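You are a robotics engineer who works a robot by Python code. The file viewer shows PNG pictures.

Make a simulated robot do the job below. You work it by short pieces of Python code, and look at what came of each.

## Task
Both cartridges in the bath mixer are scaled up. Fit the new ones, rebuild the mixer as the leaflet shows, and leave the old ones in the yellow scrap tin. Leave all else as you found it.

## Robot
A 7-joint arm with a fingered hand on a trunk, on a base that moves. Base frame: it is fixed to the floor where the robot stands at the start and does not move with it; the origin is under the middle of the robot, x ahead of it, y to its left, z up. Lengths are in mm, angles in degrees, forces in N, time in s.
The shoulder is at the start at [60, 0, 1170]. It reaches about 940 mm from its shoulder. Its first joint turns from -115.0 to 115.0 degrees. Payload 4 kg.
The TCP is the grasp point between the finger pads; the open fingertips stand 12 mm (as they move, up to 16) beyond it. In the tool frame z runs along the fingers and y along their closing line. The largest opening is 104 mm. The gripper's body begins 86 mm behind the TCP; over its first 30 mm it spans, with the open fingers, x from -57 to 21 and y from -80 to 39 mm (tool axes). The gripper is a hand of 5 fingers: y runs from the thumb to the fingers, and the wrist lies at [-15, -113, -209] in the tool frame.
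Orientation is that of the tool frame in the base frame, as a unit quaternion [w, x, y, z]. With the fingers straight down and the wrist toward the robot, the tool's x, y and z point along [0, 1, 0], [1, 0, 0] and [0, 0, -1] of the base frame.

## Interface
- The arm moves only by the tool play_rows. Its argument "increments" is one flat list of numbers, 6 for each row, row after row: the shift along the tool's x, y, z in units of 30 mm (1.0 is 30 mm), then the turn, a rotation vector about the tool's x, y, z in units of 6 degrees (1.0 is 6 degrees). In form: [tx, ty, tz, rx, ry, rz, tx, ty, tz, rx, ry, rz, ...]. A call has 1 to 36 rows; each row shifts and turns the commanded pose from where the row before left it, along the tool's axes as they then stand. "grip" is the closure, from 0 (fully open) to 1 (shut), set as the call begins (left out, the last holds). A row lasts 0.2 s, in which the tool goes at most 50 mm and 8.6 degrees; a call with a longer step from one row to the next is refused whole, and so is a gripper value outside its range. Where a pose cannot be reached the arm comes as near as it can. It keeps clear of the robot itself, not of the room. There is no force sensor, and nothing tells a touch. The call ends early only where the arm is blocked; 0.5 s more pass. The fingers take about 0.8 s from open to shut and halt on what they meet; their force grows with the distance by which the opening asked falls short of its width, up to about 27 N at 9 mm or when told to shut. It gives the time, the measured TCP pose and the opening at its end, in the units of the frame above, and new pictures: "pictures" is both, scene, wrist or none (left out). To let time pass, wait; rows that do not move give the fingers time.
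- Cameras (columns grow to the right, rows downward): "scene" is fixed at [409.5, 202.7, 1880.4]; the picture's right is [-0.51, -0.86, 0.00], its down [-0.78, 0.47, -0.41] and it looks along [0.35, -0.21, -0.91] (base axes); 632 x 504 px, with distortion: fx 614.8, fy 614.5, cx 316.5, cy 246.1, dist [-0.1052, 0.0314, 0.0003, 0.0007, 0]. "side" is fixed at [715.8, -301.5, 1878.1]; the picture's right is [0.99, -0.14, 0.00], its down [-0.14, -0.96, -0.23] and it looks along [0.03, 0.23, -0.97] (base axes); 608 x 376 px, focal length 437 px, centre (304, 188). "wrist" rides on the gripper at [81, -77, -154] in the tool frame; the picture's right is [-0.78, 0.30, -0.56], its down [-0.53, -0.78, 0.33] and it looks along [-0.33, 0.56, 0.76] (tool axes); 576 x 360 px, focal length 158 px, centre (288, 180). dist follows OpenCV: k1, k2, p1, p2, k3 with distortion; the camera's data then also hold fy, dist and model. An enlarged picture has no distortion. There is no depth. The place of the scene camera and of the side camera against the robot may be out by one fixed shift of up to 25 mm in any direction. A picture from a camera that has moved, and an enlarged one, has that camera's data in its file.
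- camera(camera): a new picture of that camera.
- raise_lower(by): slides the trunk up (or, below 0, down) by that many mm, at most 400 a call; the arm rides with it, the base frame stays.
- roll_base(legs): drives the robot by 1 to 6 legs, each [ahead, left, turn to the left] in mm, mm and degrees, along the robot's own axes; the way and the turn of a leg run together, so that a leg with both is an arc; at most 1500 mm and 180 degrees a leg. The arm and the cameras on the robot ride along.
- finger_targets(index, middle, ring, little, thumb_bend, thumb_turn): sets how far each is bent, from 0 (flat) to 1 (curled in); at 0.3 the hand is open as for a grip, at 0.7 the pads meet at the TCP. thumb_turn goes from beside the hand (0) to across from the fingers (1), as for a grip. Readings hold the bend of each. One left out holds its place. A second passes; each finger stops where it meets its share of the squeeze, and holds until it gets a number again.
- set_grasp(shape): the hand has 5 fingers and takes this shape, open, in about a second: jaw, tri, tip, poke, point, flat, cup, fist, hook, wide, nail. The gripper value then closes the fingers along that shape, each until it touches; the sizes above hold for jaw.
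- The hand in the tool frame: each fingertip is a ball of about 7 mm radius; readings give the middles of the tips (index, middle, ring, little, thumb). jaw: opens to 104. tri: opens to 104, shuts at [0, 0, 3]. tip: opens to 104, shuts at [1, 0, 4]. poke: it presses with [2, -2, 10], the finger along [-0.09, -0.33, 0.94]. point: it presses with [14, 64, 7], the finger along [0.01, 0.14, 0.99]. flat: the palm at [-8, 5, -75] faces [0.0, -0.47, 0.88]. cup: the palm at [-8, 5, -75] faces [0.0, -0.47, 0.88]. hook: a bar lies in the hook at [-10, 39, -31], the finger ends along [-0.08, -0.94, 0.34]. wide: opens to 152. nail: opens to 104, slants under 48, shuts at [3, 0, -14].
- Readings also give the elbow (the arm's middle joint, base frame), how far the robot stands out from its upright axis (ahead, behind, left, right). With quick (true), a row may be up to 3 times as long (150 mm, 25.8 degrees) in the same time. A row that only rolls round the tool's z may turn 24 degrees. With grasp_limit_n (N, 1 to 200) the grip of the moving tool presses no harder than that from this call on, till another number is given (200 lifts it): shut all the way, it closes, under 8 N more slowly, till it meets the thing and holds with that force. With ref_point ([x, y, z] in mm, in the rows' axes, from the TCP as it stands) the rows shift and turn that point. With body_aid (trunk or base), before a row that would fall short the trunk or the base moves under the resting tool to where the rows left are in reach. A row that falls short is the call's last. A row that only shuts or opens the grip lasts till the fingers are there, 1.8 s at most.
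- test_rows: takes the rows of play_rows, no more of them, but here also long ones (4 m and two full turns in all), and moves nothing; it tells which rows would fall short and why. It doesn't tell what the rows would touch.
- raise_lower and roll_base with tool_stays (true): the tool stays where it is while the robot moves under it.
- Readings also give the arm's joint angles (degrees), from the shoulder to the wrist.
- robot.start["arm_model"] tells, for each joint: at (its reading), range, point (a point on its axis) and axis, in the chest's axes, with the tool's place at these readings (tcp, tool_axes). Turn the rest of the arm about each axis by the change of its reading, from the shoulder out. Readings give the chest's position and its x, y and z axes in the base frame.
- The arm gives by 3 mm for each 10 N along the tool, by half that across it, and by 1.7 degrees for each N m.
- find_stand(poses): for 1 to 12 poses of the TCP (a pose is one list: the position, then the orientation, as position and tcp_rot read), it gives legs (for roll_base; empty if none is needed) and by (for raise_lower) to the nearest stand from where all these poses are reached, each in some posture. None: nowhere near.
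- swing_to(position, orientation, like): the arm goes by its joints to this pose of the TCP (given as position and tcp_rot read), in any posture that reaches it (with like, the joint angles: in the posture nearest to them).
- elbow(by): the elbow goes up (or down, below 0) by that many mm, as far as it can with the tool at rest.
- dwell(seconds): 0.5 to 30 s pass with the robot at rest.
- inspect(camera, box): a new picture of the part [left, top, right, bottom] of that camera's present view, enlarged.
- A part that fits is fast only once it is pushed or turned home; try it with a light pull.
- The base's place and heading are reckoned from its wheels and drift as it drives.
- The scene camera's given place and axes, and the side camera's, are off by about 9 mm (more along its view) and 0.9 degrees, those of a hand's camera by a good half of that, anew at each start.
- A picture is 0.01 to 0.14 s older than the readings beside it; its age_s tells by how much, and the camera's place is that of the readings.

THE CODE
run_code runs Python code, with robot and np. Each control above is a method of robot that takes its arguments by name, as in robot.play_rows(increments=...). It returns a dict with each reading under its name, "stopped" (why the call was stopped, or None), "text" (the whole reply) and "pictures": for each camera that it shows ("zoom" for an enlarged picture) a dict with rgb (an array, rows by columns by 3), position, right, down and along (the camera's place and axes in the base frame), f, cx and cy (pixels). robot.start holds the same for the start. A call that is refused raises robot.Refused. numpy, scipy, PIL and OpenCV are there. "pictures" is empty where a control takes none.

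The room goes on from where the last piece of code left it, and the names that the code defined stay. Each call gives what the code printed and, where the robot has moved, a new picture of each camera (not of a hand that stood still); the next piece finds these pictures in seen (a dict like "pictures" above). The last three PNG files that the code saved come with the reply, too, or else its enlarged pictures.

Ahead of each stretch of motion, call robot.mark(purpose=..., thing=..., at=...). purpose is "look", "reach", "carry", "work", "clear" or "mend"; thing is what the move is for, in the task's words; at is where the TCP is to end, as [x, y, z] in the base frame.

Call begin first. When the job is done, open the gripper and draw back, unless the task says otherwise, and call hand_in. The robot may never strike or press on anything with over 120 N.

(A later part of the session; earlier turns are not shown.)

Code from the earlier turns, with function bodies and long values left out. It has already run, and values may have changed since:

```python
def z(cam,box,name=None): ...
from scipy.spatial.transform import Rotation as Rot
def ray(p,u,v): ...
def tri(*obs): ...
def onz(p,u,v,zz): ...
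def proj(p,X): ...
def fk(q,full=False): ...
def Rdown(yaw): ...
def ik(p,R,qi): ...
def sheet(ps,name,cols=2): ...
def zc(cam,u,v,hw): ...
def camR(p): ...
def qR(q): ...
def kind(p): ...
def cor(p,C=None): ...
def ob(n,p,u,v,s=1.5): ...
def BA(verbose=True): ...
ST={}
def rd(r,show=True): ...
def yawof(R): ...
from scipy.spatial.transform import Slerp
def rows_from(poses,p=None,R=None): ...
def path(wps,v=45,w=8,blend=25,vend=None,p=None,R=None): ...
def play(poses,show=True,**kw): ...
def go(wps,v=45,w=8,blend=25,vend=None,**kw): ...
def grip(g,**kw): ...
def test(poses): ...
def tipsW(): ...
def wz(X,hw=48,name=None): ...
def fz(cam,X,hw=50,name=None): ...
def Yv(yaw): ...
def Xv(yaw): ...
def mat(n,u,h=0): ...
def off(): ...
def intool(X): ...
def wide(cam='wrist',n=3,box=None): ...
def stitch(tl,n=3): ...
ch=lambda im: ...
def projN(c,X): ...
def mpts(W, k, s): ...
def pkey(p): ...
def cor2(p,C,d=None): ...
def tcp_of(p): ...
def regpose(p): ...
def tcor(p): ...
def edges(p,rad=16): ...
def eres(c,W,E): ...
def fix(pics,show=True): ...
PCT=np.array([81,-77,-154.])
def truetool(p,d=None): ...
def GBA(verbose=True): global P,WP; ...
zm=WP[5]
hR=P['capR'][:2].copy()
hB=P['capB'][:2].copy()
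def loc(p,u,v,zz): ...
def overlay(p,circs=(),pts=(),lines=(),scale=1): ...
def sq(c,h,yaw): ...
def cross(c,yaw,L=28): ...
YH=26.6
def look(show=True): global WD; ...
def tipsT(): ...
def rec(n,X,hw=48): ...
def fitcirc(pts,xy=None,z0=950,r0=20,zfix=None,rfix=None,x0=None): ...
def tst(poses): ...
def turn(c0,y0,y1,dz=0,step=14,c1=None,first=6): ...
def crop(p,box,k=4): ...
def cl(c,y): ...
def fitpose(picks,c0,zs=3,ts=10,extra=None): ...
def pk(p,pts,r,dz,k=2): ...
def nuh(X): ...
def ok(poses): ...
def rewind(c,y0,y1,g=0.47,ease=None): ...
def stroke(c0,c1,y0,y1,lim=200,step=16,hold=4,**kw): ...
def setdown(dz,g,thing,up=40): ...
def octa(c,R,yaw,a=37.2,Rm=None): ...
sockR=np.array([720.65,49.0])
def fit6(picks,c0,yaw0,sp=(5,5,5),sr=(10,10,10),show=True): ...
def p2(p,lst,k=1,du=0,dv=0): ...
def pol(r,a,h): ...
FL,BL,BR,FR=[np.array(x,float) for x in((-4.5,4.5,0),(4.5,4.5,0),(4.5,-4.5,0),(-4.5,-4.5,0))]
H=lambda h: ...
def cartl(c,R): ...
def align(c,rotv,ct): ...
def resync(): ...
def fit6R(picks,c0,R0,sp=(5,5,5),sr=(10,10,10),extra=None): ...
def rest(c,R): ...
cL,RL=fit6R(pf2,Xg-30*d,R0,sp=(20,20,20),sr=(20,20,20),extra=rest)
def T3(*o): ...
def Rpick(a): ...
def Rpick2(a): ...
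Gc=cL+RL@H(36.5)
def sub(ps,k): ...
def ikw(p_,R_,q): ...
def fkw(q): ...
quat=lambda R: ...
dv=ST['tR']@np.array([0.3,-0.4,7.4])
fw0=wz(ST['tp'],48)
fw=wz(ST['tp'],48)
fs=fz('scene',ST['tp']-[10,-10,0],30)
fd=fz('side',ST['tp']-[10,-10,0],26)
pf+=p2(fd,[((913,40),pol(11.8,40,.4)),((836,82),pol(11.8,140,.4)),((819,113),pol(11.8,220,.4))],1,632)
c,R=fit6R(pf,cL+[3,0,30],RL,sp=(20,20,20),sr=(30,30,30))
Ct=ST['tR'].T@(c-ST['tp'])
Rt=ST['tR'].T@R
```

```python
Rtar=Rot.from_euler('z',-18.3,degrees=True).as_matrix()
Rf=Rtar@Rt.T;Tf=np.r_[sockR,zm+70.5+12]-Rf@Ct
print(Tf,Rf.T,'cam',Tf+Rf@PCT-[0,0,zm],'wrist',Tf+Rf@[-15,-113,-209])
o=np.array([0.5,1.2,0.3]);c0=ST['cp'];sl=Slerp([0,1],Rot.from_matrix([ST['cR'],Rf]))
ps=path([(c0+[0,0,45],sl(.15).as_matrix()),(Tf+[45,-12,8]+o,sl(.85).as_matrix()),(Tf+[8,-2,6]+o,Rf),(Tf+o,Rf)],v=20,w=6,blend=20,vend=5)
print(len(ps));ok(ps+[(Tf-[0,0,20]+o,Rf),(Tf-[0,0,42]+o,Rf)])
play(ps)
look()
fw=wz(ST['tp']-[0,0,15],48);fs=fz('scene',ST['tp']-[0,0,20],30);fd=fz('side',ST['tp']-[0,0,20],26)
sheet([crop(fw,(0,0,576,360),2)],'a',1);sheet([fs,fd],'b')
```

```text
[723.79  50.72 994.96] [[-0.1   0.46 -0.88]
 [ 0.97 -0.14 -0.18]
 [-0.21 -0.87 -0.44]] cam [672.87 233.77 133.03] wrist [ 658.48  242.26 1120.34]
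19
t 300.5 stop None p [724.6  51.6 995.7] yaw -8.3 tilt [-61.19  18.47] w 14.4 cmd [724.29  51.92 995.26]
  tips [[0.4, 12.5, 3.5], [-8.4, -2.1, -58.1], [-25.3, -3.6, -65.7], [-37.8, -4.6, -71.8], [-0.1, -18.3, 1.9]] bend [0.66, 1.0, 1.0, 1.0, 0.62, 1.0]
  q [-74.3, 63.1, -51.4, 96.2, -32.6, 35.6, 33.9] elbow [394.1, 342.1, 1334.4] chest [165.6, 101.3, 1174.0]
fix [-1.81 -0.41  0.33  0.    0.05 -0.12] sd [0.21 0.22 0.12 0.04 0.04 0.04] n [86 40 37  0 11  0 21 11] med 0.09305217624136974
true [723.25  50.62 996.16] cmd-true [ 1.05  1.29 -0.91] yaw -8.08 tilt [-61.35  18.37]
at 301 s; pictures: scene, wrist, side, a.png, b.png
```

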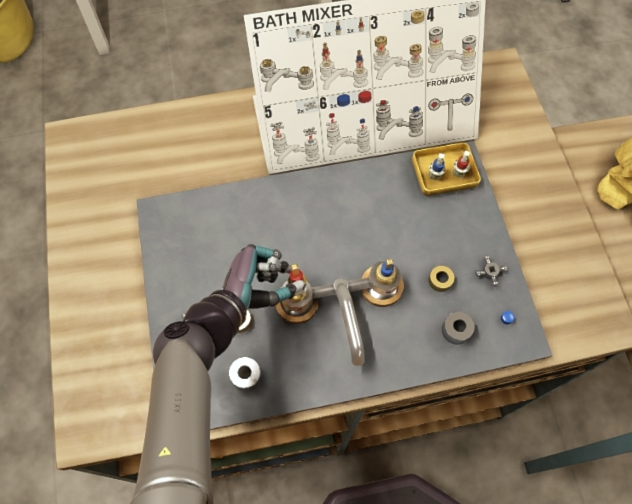

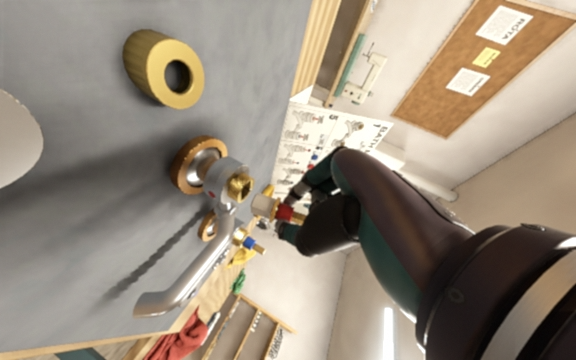

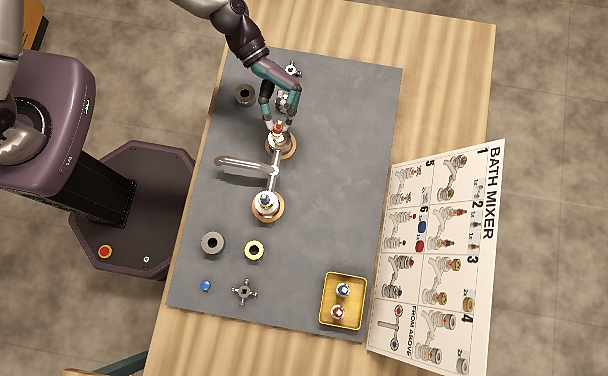

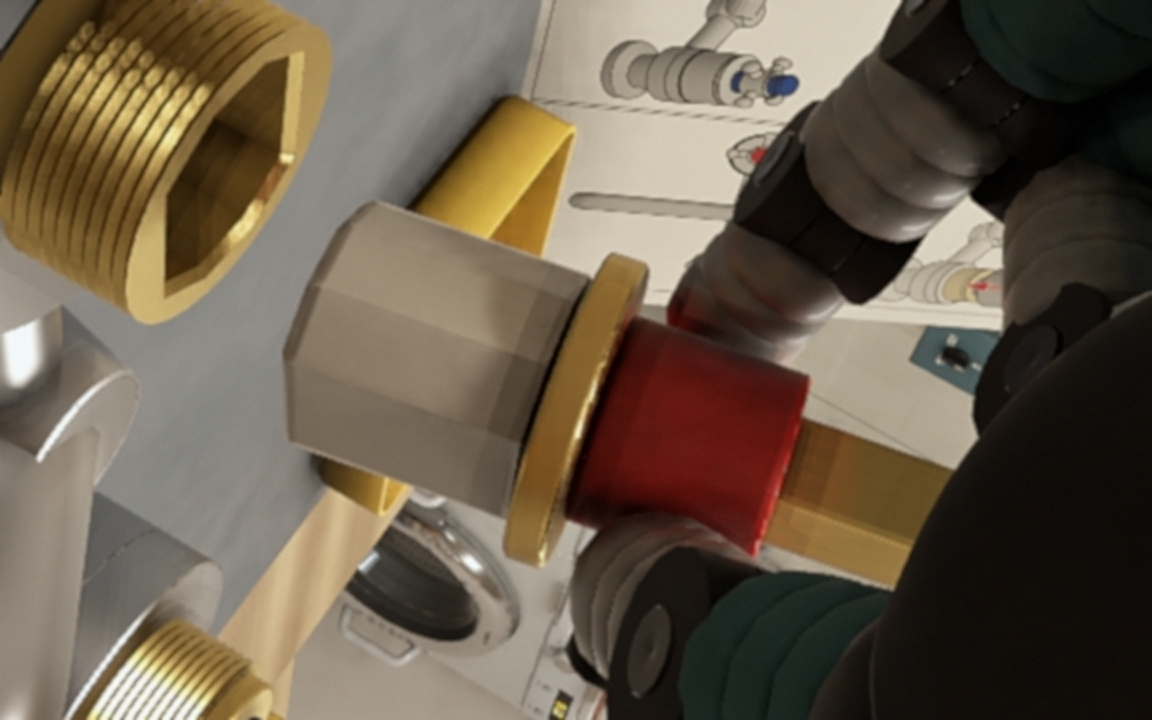

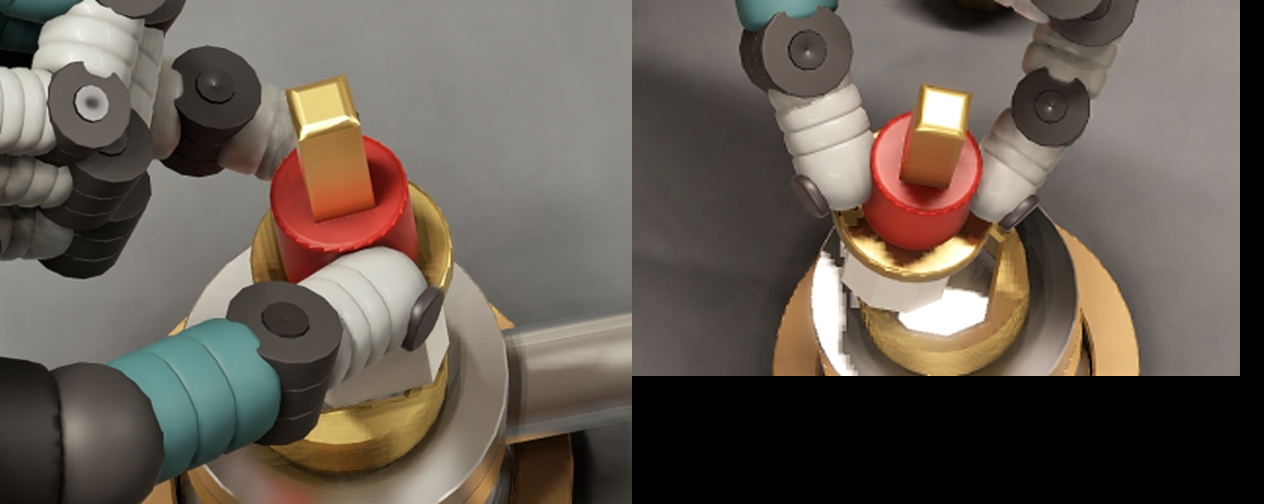

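```python
pf=p2(fw,[((373,201),pol(11.8,40,.5)),((285,358),pol(11.8,140,.3)),((290,440),pol(11.8,220,.4)),((805,418),(4.5,4.5,45.7)),((782,497),(-4.5,4.5,45.7)),((765,540),(-4.5,-4.5,45.7))],2)
pf+=p2(fs,[((286,90),BL+H(69.2)),((346,74),BR+H(69.2)),((361,124),FR+H(69.2)),((298,140),FL+H(69.2)),((315,222),FL+H(45.7)),((375,207),FR+H(45.7)),((437,381),pol(11.8,220,.4)),((449,344),pol(11.8,253.3,.4))])
pf+=p2(fd,[((921,85),FL+H(69.2)),((970,91),BL+H(69.2)),((968,137),BR+H(69.2)),((915,131),FR+H(69.2)),((900,181),FR+H(45.7)),((949,188),BR+H(45.7)),((842,282),pol(11.8,220,.4)),((869,305),pol(11.8,253.3,.4)),((912,310),pol(11.8,286.7,.4)),((944,298),pol(11.8,320,.4))],1,632)
c,R=fit6R(pf,np.r_[sockR,zm+82],Rtar,sp=(20,20,20),sr=(30,30,30))
rv=np.degrees(Rot.from_matrix(R@Rtar.T).as_rotvec());print(rv)
print('socket from wrist',[loc(fw,(u+.5)/2-.5,(v+.5)/2-.5,zm+69.5)-pol(13.7,-18.3+a,0) for (u,v),a in (((165,193),142.8),((165,303),217.2),((303,50),-37.2))])
sheet([overlay(p,[(c+R@H(45.7),10.2,R),(c+R@H(26.5),15,R),(np.r_[sockR,zm+70.5],16.5)],lines=cartl(c,R)+octa(np.r_[sockR,zm+70.5],13.7,-18.3)) for p in (fw,fs,fd)],'a')
```

```text
origin [713.32  47.31 958.05] h 85.9 rot [ 0.59 10.21  3.27] sd [0.08 0.1  0.08 0.12 0.09 0.37] 
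 res [-1.1  2.9  1.   0.8  0.1 -0.2 -3.1  0.4 -4.5  2.1 -4.6  1.9 -1.  -2.
  0.1 -2.1  0.2 -0.5  1.9 -0.2  2.   1.2  2.   0.2 -4.1 -2.  -1.5 -2.8
  1.3 -3.9  3.  -0.6 -1.8  0.5  0.4 -2.8 -0.3 -2.   0.3  0.   3.4 -0.8
  3.5 -0.1 -3.8  1.2 -3.4  0.2]
[ 0.59 10.21  3.27]
socket from wrist [array([721.65,  47.49, 941.66]), array([721.24,  45.39, 941.66]), array([726.81,  63.14, 941.66])]
at 301 s; pictures: a.png
```

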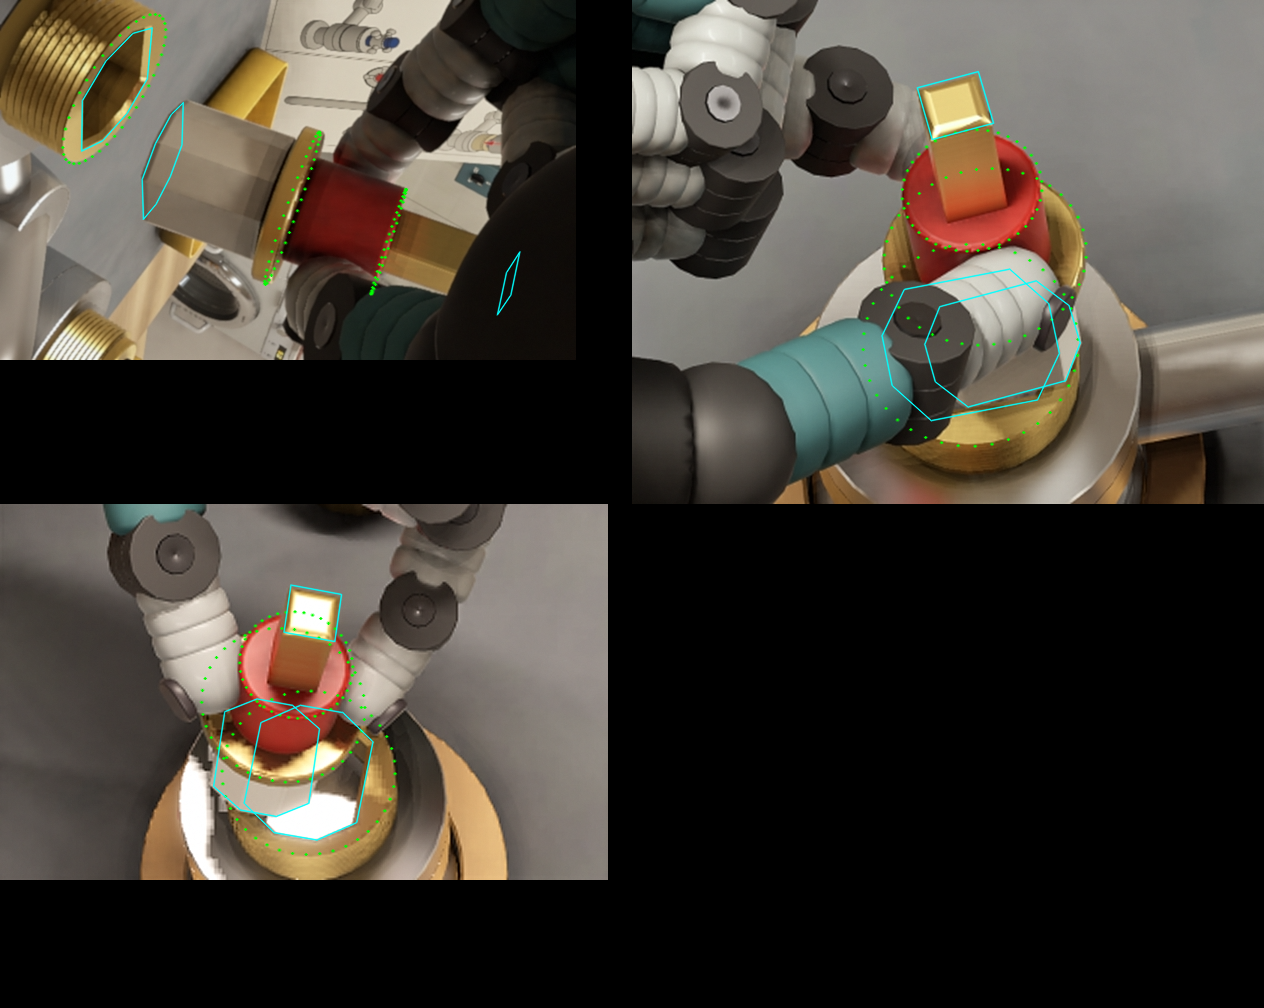

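```python
p1,R1=align(c,rv,np.r_[sockR,zm+73.5])
ps=path([(p1+[0,0,4],R1),(p1,R1)],v=5,w=3,vend=3,blend=2);ok(ps+[(p1-[0,0,30],R1)]);play(ps)
look()
fw=wz(ST['tp']-[0,0,18],48);fs=fz('scene',ST['tp']-[0,0,20],30);fd=fz('side',ST['tp']-[0,0,20],26)
c=np.r_[sockR,zm+73.5];R=Rtar
sheet([overlay(p,[(c+R@H(45.7),10.2,R),(c+R@H(26.5),15,R)],lines=cartl(c,R)) for p in (fw,fs,fd)],'b');sheet([crop(fw,(0,0,576,360),2)],'a',1)
```

```text
t 302.0 stop None p [724.4  55.2 984.9] yaw -11.1 tilt [-61.47  12.49] w 14.4 cmd [724.9   53.63 984.01]
  tips [[0.4, 12.5, 3.5], [-8.4, -2.1, -58.1], [-25.3, -3.6, -65.7], [-37.8, -4.6, -71.8], [-0.1, -18.3, 1.9]] bend [0.66, 1.0, 1.0, 1.0, 0.62, 1.0]
  q [-78.7, 70.1, -55.8, 96.6, -30.8, 34.6, 46.1] elbow [382.1, 366.6, 1293.2] chest [165.6, 101.4, 1174.0]
fix [-0.55 -0.75 -0.15 -0.04  0.   -0.18] sd [0.21 0.47 0.37 0.08 0.06 0.15] n [ 1 36 16  0 13  1 19 10] med 0.12797230883123933
true [724.46  52.95 985.08] cmd-true [ 0.44  0.67 -1.07] yaw -11.18 tilt [-61.46  12.78]
at 302 s; pictures: scene, wrist, side, b.png, a.png
```

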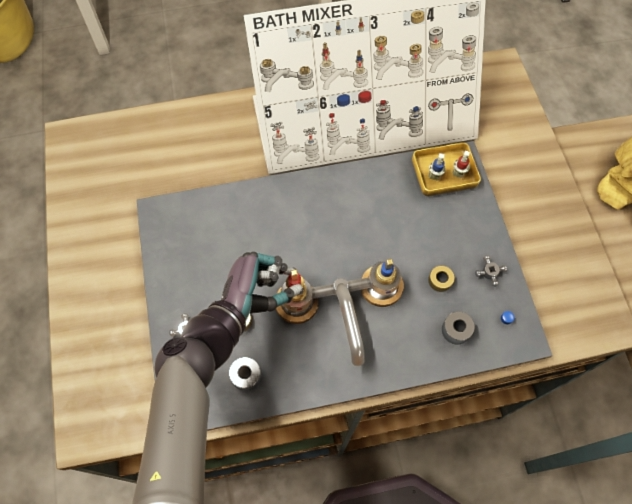

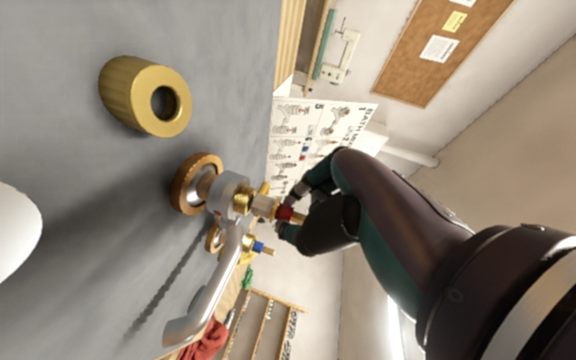

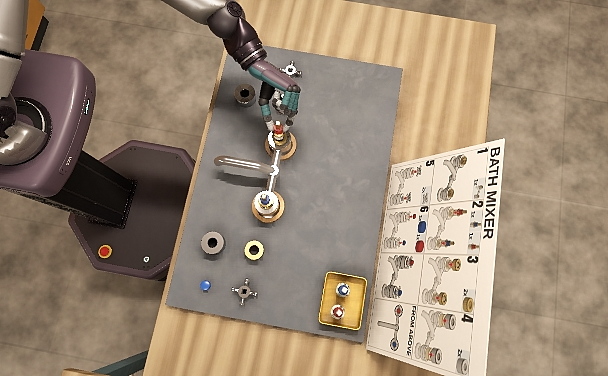

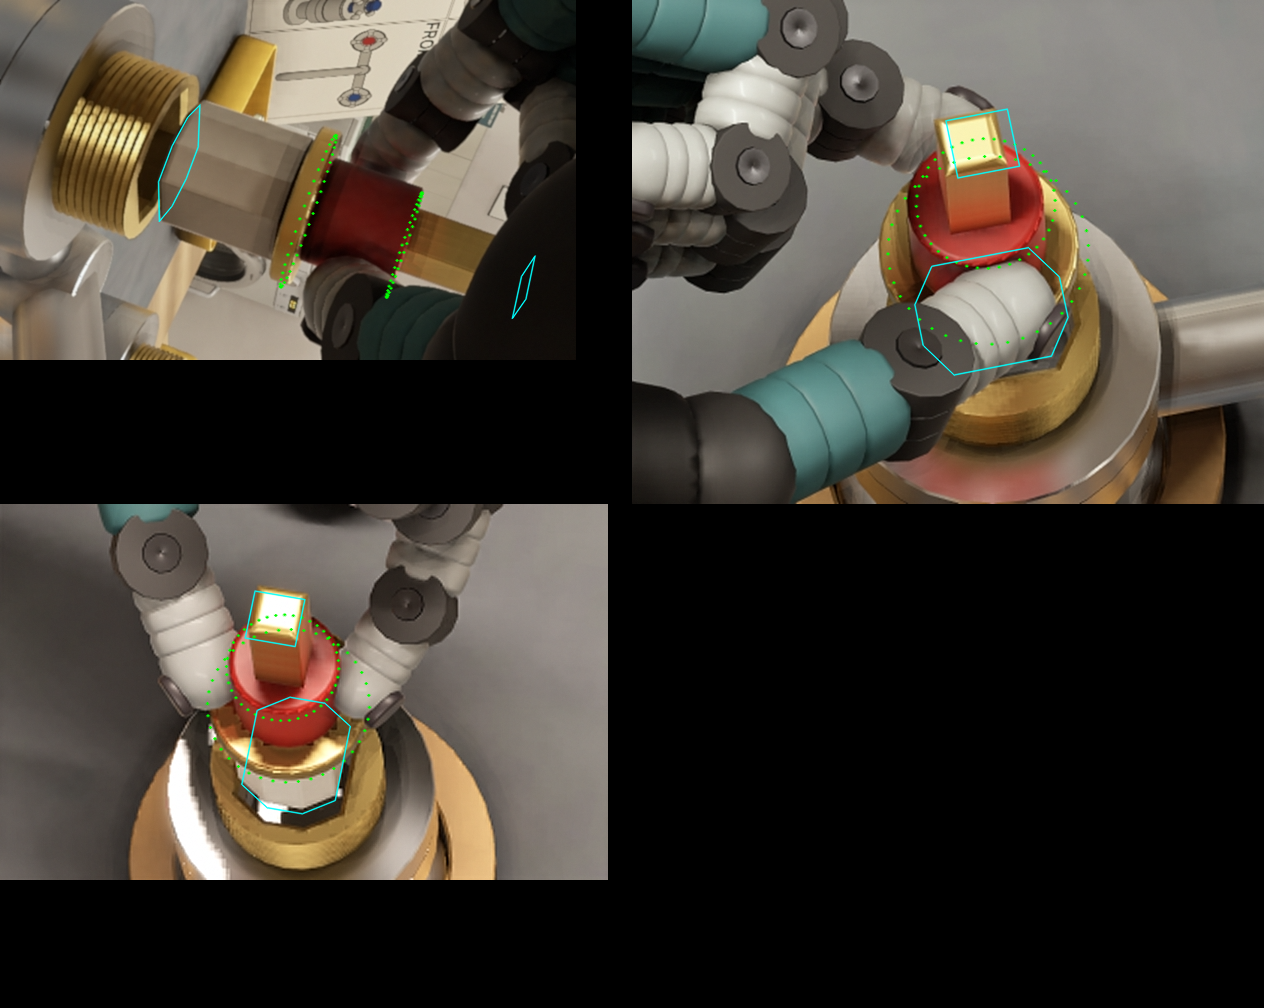

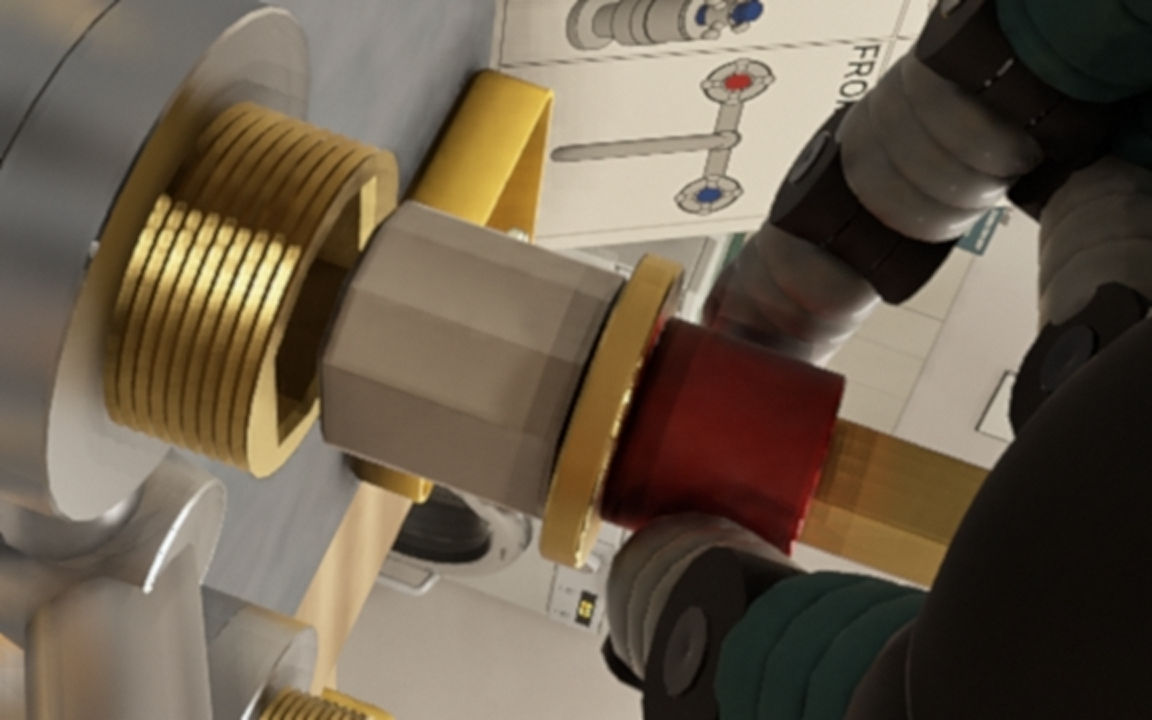

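```python
c0=ST['cp']+[-0.7,-0.95,0];R1=ST['cR']
print('camera height',(ST['tp']+ST['tR']@PCT)[2]-zm)
play([(c0,R1)]+[(c0-[0,0,k],R1) for k in (2,4.5,7,9.5,12)])
look()
fw=wz(ST['tp']-[0,0,18],48);fs=fz('scene',ST['tp']-[0,0,20],30);fd=fz('side',ST['tp']-[0,0,20],26)
sheet([fw,fs,fd],'a')
```

```text
camera height 112.2710609069411
t 303.6 stop None p [724.7  52.5 973.4] yaw -11.1 tilt [-61.47  12.49] w 14.4 cmd [724.2   52.68 972.01]
  tips [[0.4, 12.5, 3.5], [-8.4, -2.1, -58.1], [-25.3, -3.6, -65.7], [-37.8, -4.6, -71.8], [-0.1, -18.3, 1.9]] bend [0.66, 1.0, 1.0, 1.0, 0.62, 1.0]
  q [-78.5, 71.7, -55.5, 96.5, -30.5, 33.9, 47.3] elbow [385.0, 368.5, 1285.8] chest [165.7, 101.4, 1174.0]
fix [ 0.09  0.08  1.49 -0.02 -0.01 -0.14] sd [0.22 0.59 0.41 0.1  0.08 0.2 ] n [ 0 36  8  0 16  0 19 10] med 0.1652680563287772
true [723.09  51.39 973.42] cmd-true [ 1.1   1.29 -1.41] yaw -11.14 tilt [-61.44  12.67]
at 304 s; pictures: scene, wrist, side, a.png
```

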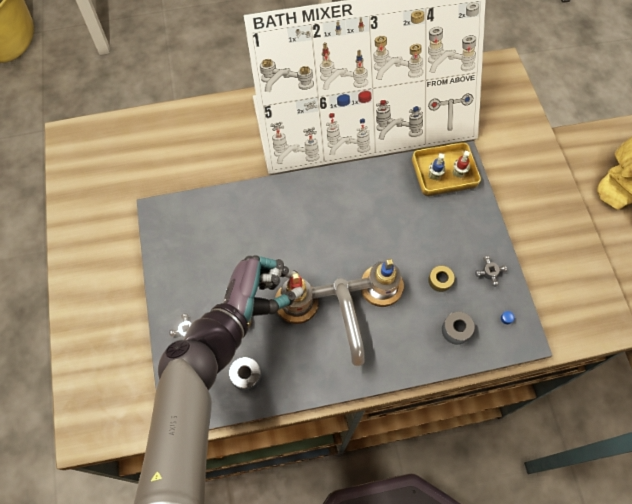

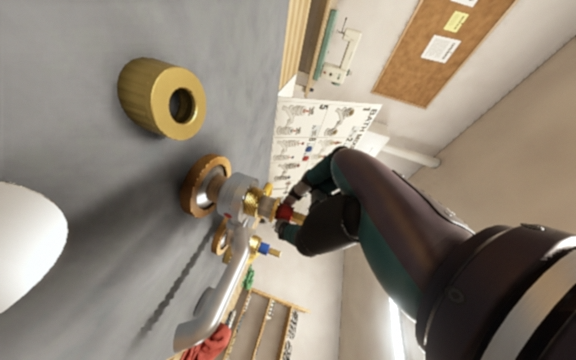

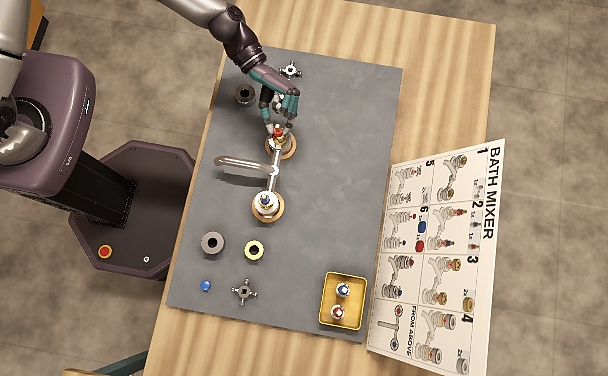

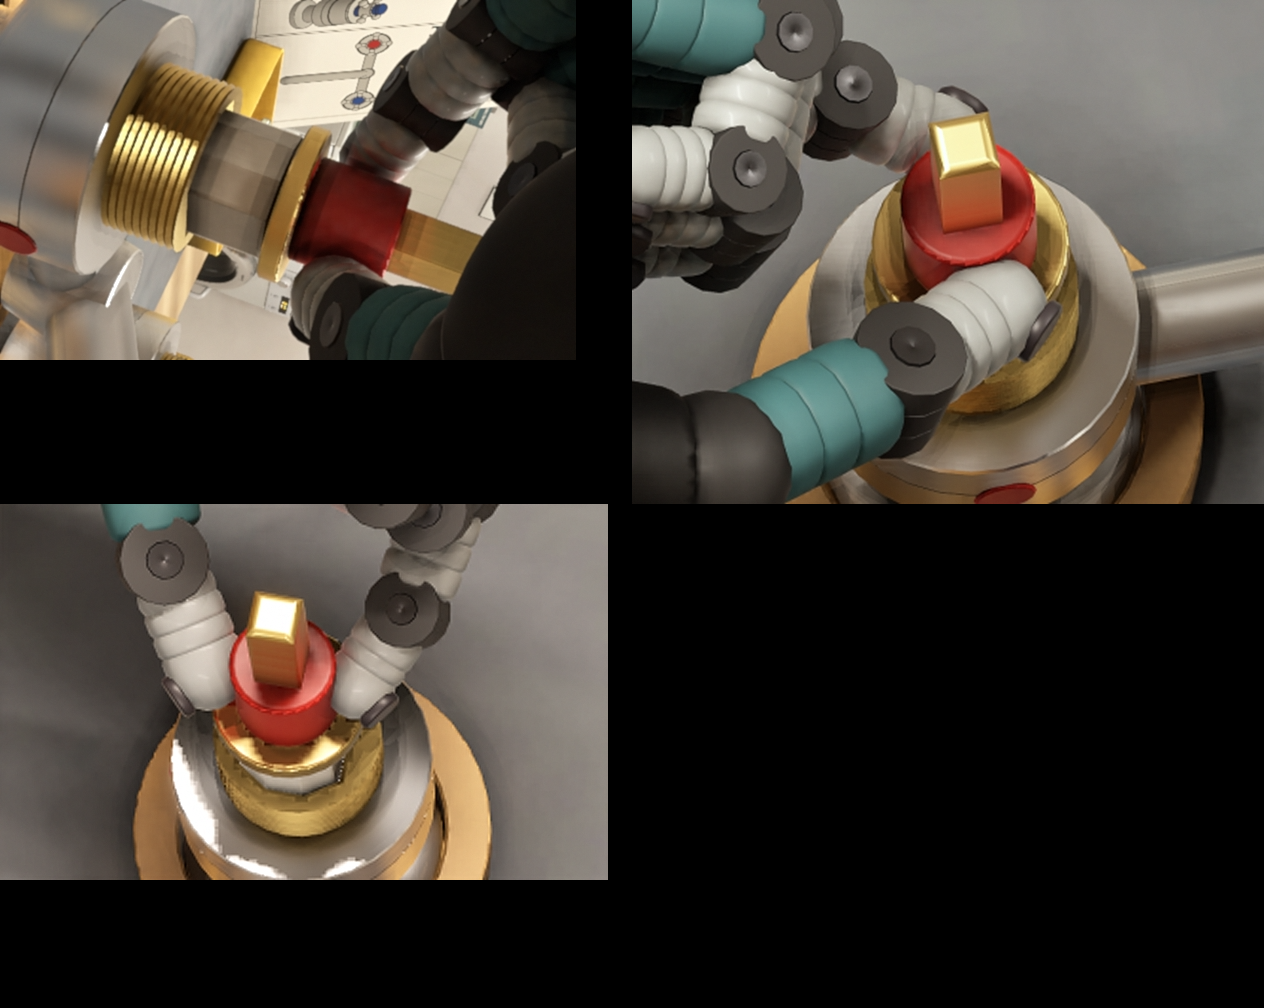

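```python
robot.mark(purpose='work',thing='new red cartridge',at=(ST['cp']-[0,0,16]).tolist())
go([(ST['cp']-[0,0,18],None)],v=4,vend=3)
look()
fw=wz(ST['tp']-[0,0,12],48);fs=fz('scene',np.r_[hR,950],30);fd=fz('side',np.r_[hR,950],26)
sheet([fw,fs,fd,wz(np.r_[hB,950],16)],'a')
```

```text
t 304.9 stop None p [724.2  53.4 955.9] yaw -11.1 tilt [-61.36  12.4 ] w 14.1 cmd [724.2   52.68 954.01]
  tips [[0.4, 12.5, 3.5], [-8.4, -2.1, -58.1], [-25.3, -3.6, -65.7], [-37.8, -4.6, -71.8], [-0.5, -17.0, 2.7]] bend [0.65, 1.0, 1.0, 1.0, 0.62, 1.0]
  q [-78.3, 74.0, -54.8, 95.8, -29.9, 33.4, 48.8] elbow [389.3, 369.8, 1272.3] chest [165.8, 101.3, 1174.1]
fix [-0.47 -0.44  0.56  0.13 -0.04 -0.07] sd [0.22 0.64 0.39 0.15 0.07 0.23] n [ 1 30  0  0 13  1 17 13] med 0.12579207762436215
true [723.02  51.64 957.39] cmd-true [ 1.18  1.04 -3.38] yaw -11.10 tilt [-61.34  12.64]
at 305 s; pictures: scene, wrist, side, a.png
```

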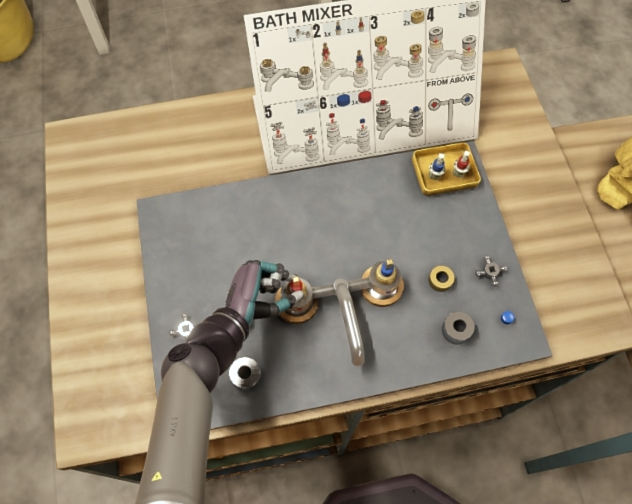

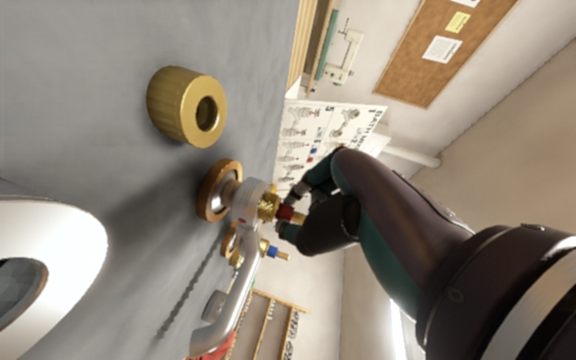

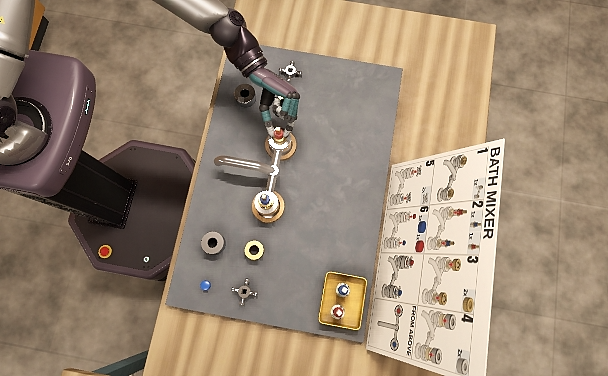

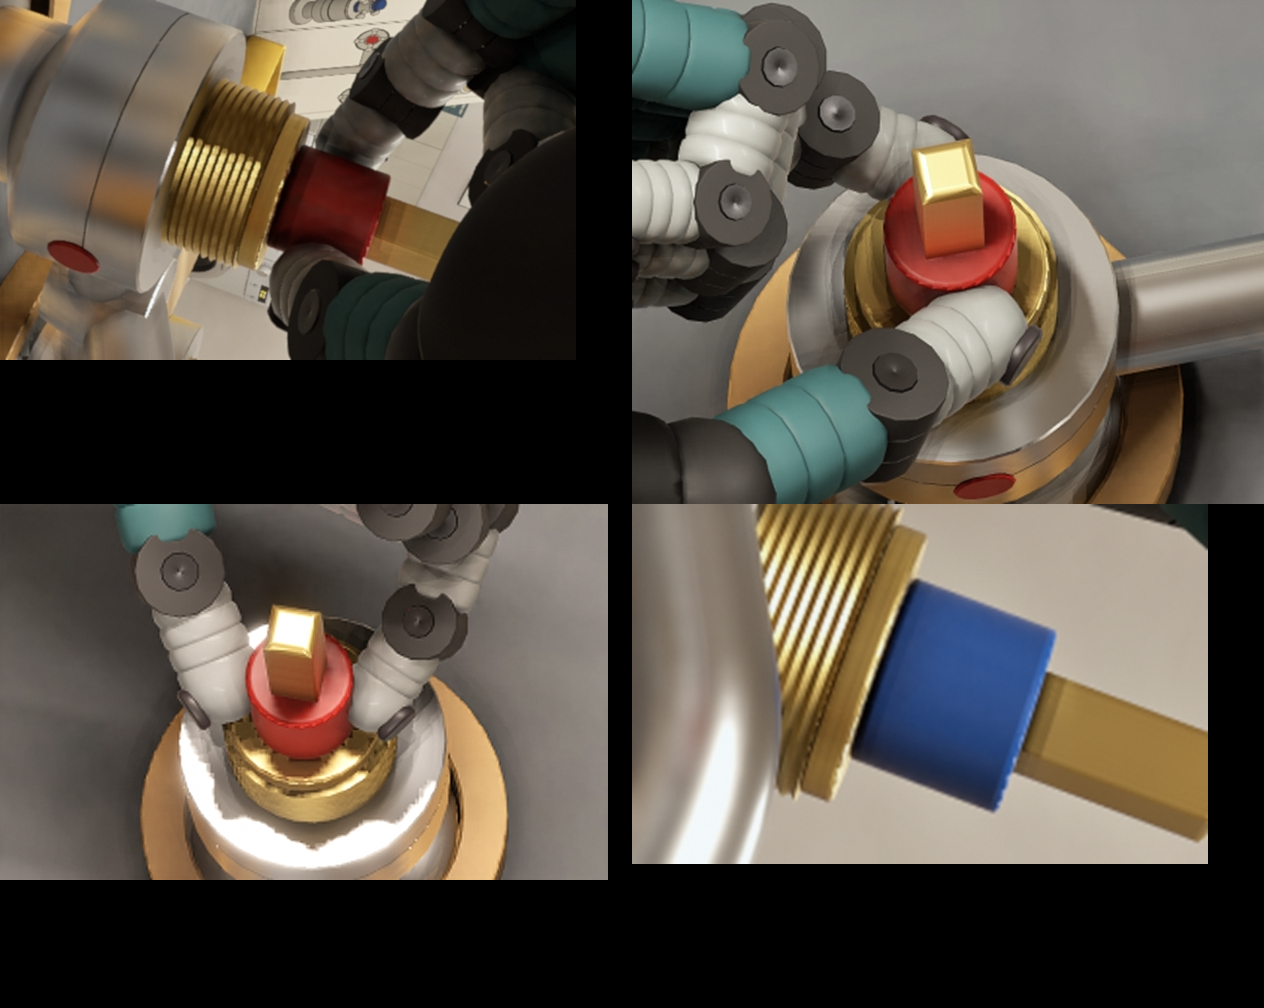

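```python
robot.mark(purpose='clear',thing='new red cartridge',at=(ST['cp']-45*ST['cR'][:,2]).tolist())
play([(ST['cp']+[0,0,2],ST['cR'])]*4,grip=0.5)
nR=np.array([742.0,151.5])
tg=np.r_[nR,zm+13]
robot.mark(purpose='reach',thing='red nut',at=tg.tolist())
c=ST['cp'];zt=ST['cR'][:,2];sl=Slerp([0,1],Rot.from_matrix([ST['cR'],Rdown(YH)]))
ps=path([(c-45*zt,None),(c-70*zt+[5,0,25],sl(.35).as_matrix()),(np.r_[nR,985]+[0,10,0],sl(.9).as_matrix()),(np.r_[nR,950]+[0.5,1,0],YH)],blend=20,v=35);ok(ps);play(ps)
rd(robot.set_grasp(shape='tri'),False)
o=look();w=wz(np.r_[nR,zm+12],48)
sheet([overlay(w,[(np.r_[nR,zm+18.7],20.8)]),fz('scene',np.r_[hR,950],30),fz('side',np.r_[hR,950],26)],'a')
```

```text
t 306.4 stop None p [722.9  52.5 957.4] yaw -11.1 tilt [-61.36  12.54] w 52.1 cmd [724.2   52.68 956.01]
  tips [[-0.8, 33.9, 4.2], [-8.7, -2.7, -47.8], [-24.9, -7.2, -55.4], [-36.5, -7.1, -62.2], [0.3, -34.0, 3.5]] bend [0.49, 0.93, 0.96, 0.97, 0.5, 1.0]
  q [-78.3, 73.9, -54.8, 95.9, -29.9, 33.3, 48.7] elbow [388.9, 371.3, 1273.5] chest [165.5, 101.4, 1174.0]
t 309.5 stop None p [740.8 153.  951.2] yaw 26.5 tilt [0. 0.] w 52.1 cmd [742.5 152.5 950. ]
  tips [[-0.8, 33.9, 4.2], [-8.5, -4.7, -46.8], [-25.7, -6.4, -54.6], [-36.5, -7.1, -62.2], [0.3, -34.0, 3.5]] bend [0.49, 0.93, 0.95, 0.96, 0.5, 1.0]
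  q [3.9, 43.2, 29.6, 105.5, -24.2, 2.6, -8.4] elbow [440.8, -11.0, 1429.1] chest [165.7, 100.4, 1175.9]
fix [0.89 0.82 0.77 0.04 0.   0.19] sd [0.18 0.36 0.23 0.12 0.07 0.03] n [ 49  15   0 160   2   0   9   0] med 0.09697411058557512
true [740.32 150.94 950.52] cmd-true [ 2.18  1.56 -0.52] yaw 26.66 tilt [-0.18 -0.11]
at 319 s; pictures: scene, wrist, side, a.png
```

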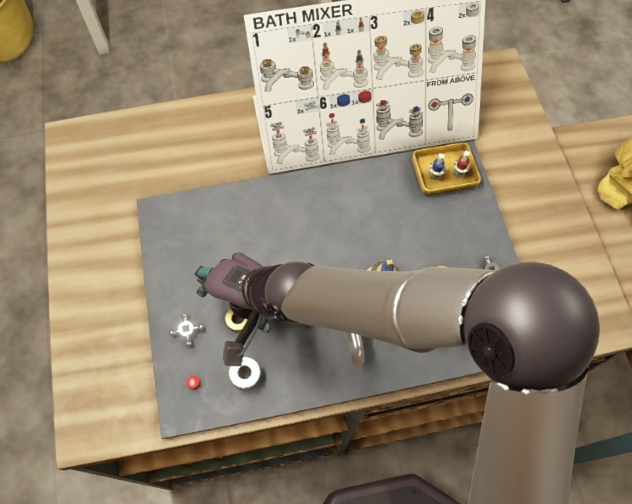

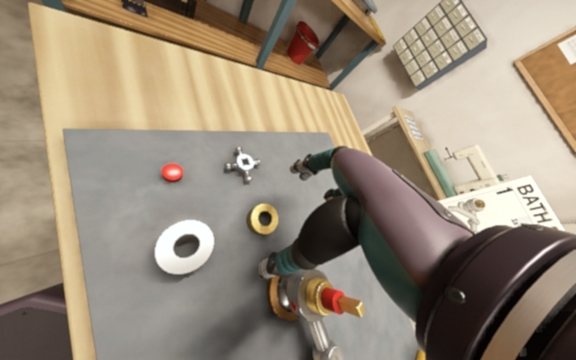

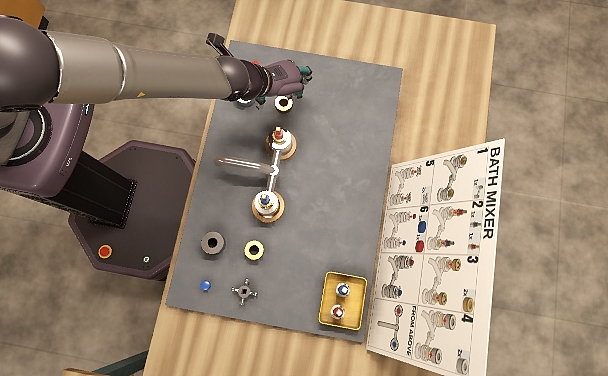

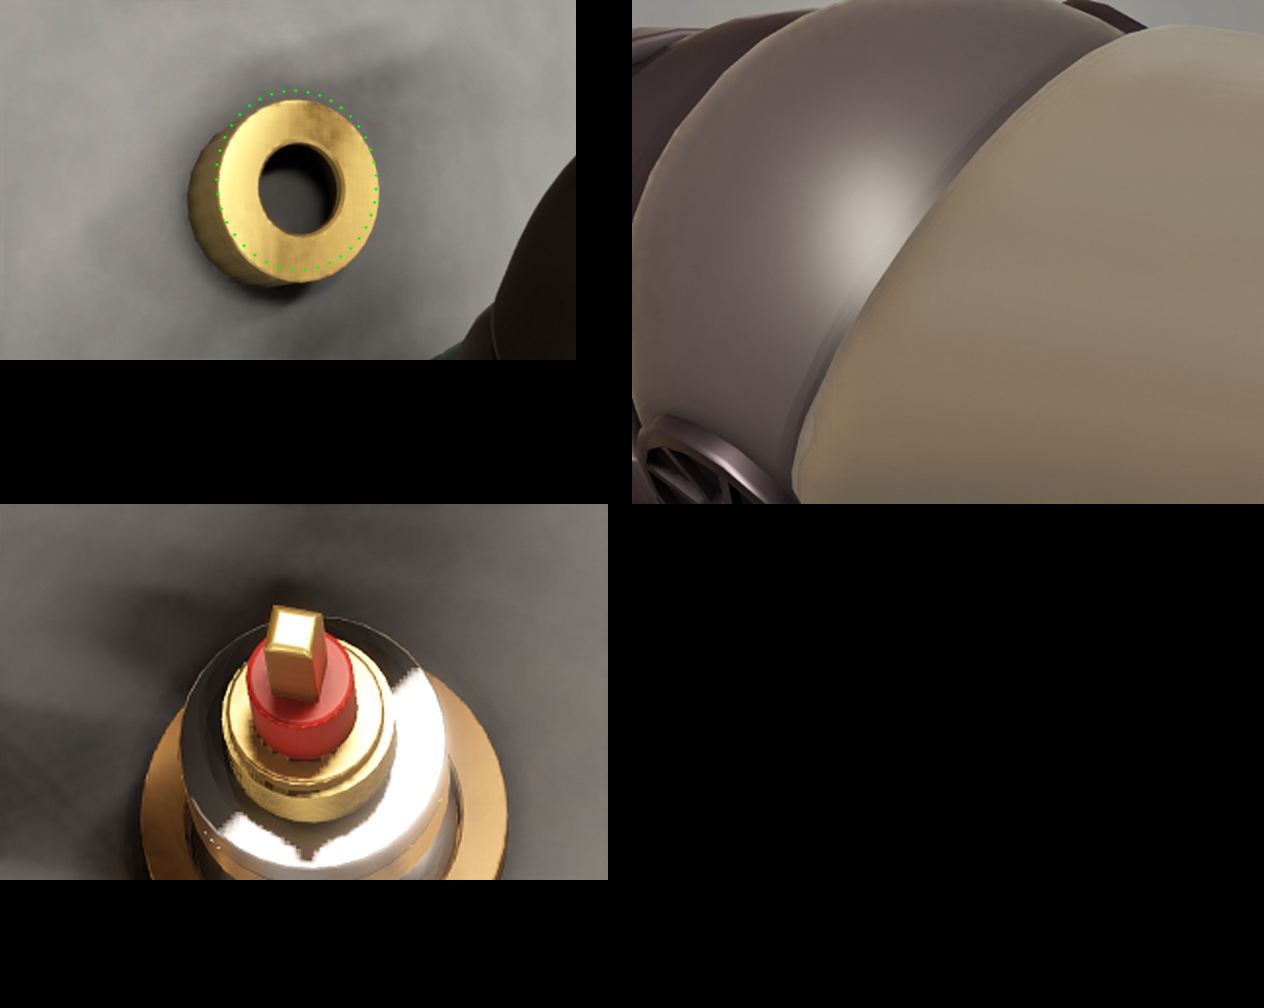

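```python
nR=loc(w,299,191,zm+18.7)[:2];print(nR)
tg=np.r_[nR,zm+13.3]+0.7*Yv(YH)
go([(tg+o,None)],v=22,vend=7,grip=0.42)
o=look();err=tg-ST['tp'];print('err',err)
play([(ST['cp']+err*[1,1,.6],ST['cR'])]*6,grip=1.0,grasp_limit_n=15)
wg=wz(ST['tp'],48)
t=np.r_[sockR,zm+115.5+13.3+6]+[0.5,1.0,-0.5]
robot.mark(purpose='carry',thing='red nut',at=np.r_[sockR,zm+77].tolist())
c=ST['cp']
ps=path([(c+[0,0,70],None),(np.r_[c[:2]*.8+t[:2]*.2,t[2]+14],60),(t+[0,0,12],155),(t,160)],blend=25,vend=7,w=8.5);ok(ps);play(ps)
o=look();w=wz(ST['tp']-[0,0,25],56)
sheet([crop(w,(0,0,576,360),2)],'a',1);sheet([wg,fz('side',ST['tp']-[0,0,20],36)],'b')
```

```text
[739.75 149.12]
t 323.0 stop None p [741.2 150.2 886.6] yaw 26.5 tilt [-0.13  0.22] w 60.5 cmd [742.56 150.99 884.95]
  tips [[8.7, 36.7, 3.9], [-9.6, 37.2, 4.4], [-25.7, -6.4, -54.6], [-36.1, -8.0, -61.2], [-0.3, -37.8, 2.2]] bend [0.47, 0.47, 0.95, 0.96, 0.46, 1.0]
  q [-0.9, 51.3, 22.9, 104.0, -24.6, -5.1, -9.2] elbow [482.8, -3.1, 1393.7] chest [165.9, 100.3, 1175.9]
fix [ 0.42  0.21  0.57 -0.02 -0.02  0.  ] sd [0.09 0.21 0.13 0.08 0.04 0.03] n [ 42  19   0 160   7   0  13   0] med 0.11358438966288424
true [740.32 149.71 886.35] cmd-true [ 2.24  1.28 -1.41] yaw 26.78 tilt [-0.24  0.07]
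err [ 0.06 -0.28 -0.89]
t 326.0 stop None p [740.6 150.4 884.7] yaw 26.5 tilt [-0.1   0.06] w 32.8 cmd [742.62 150.71 884.41]
  tips [[9.3, 23.0, 4.1], [-8.1, 22.3, 4.6], [-25.9, -4.5, -65.0], [-36.6, -4.7, -69.8], [-0.4, -25.6, 2.7]] bend [0.58, 0.58, 1.0, 1.0, 0.56, 1.0]
  q [-0.9, 51.5, 22.9, 103.8, -24.7, -5.1, -9.3] elbow [483.2, -0.1, 1390.2] chest [165.9, 100.3, 1175.8]
t 330.4 stop None p [ 719.8   49.2 1007.9] yaw 160.0 tilt [0.12 0.23] w 32.9 cmd [ 721.15   50.   1006.46]
  tips [[9.3, 23.0, 4.1], [-8.4, 22.0, 3.8], [-25.9, -4.5, -65.0], [-37.4, -4.6, -71.1], [0.6, -26.4, 2.9]] bend [0.58, 0.58, 1.0, 1.0, 0.56, 1.0]
  q [13.7, 74.5, 69.4, 57.4, -40.9, 109.8, -136.7] elbow [501.2, -96.8, 1268.9] chest [166.7, 100.6, 1175.0]
fix [ 0.22 -0.51  0.15  0.14  0.35 -0.13] sd [0.3  0.28 0.15 0.06 0.08 0.04] n [115   0  11  64  10   8  18  16] med 0.18247199756534563
true [ 720.75   48.6  1008.49] cmd-true [ 0.4   1.4  -2.03] yaw 160.13 tilt [0.43 0.51]
at 330 s; pictures: scene, wrist, side, a.png, b.png
```

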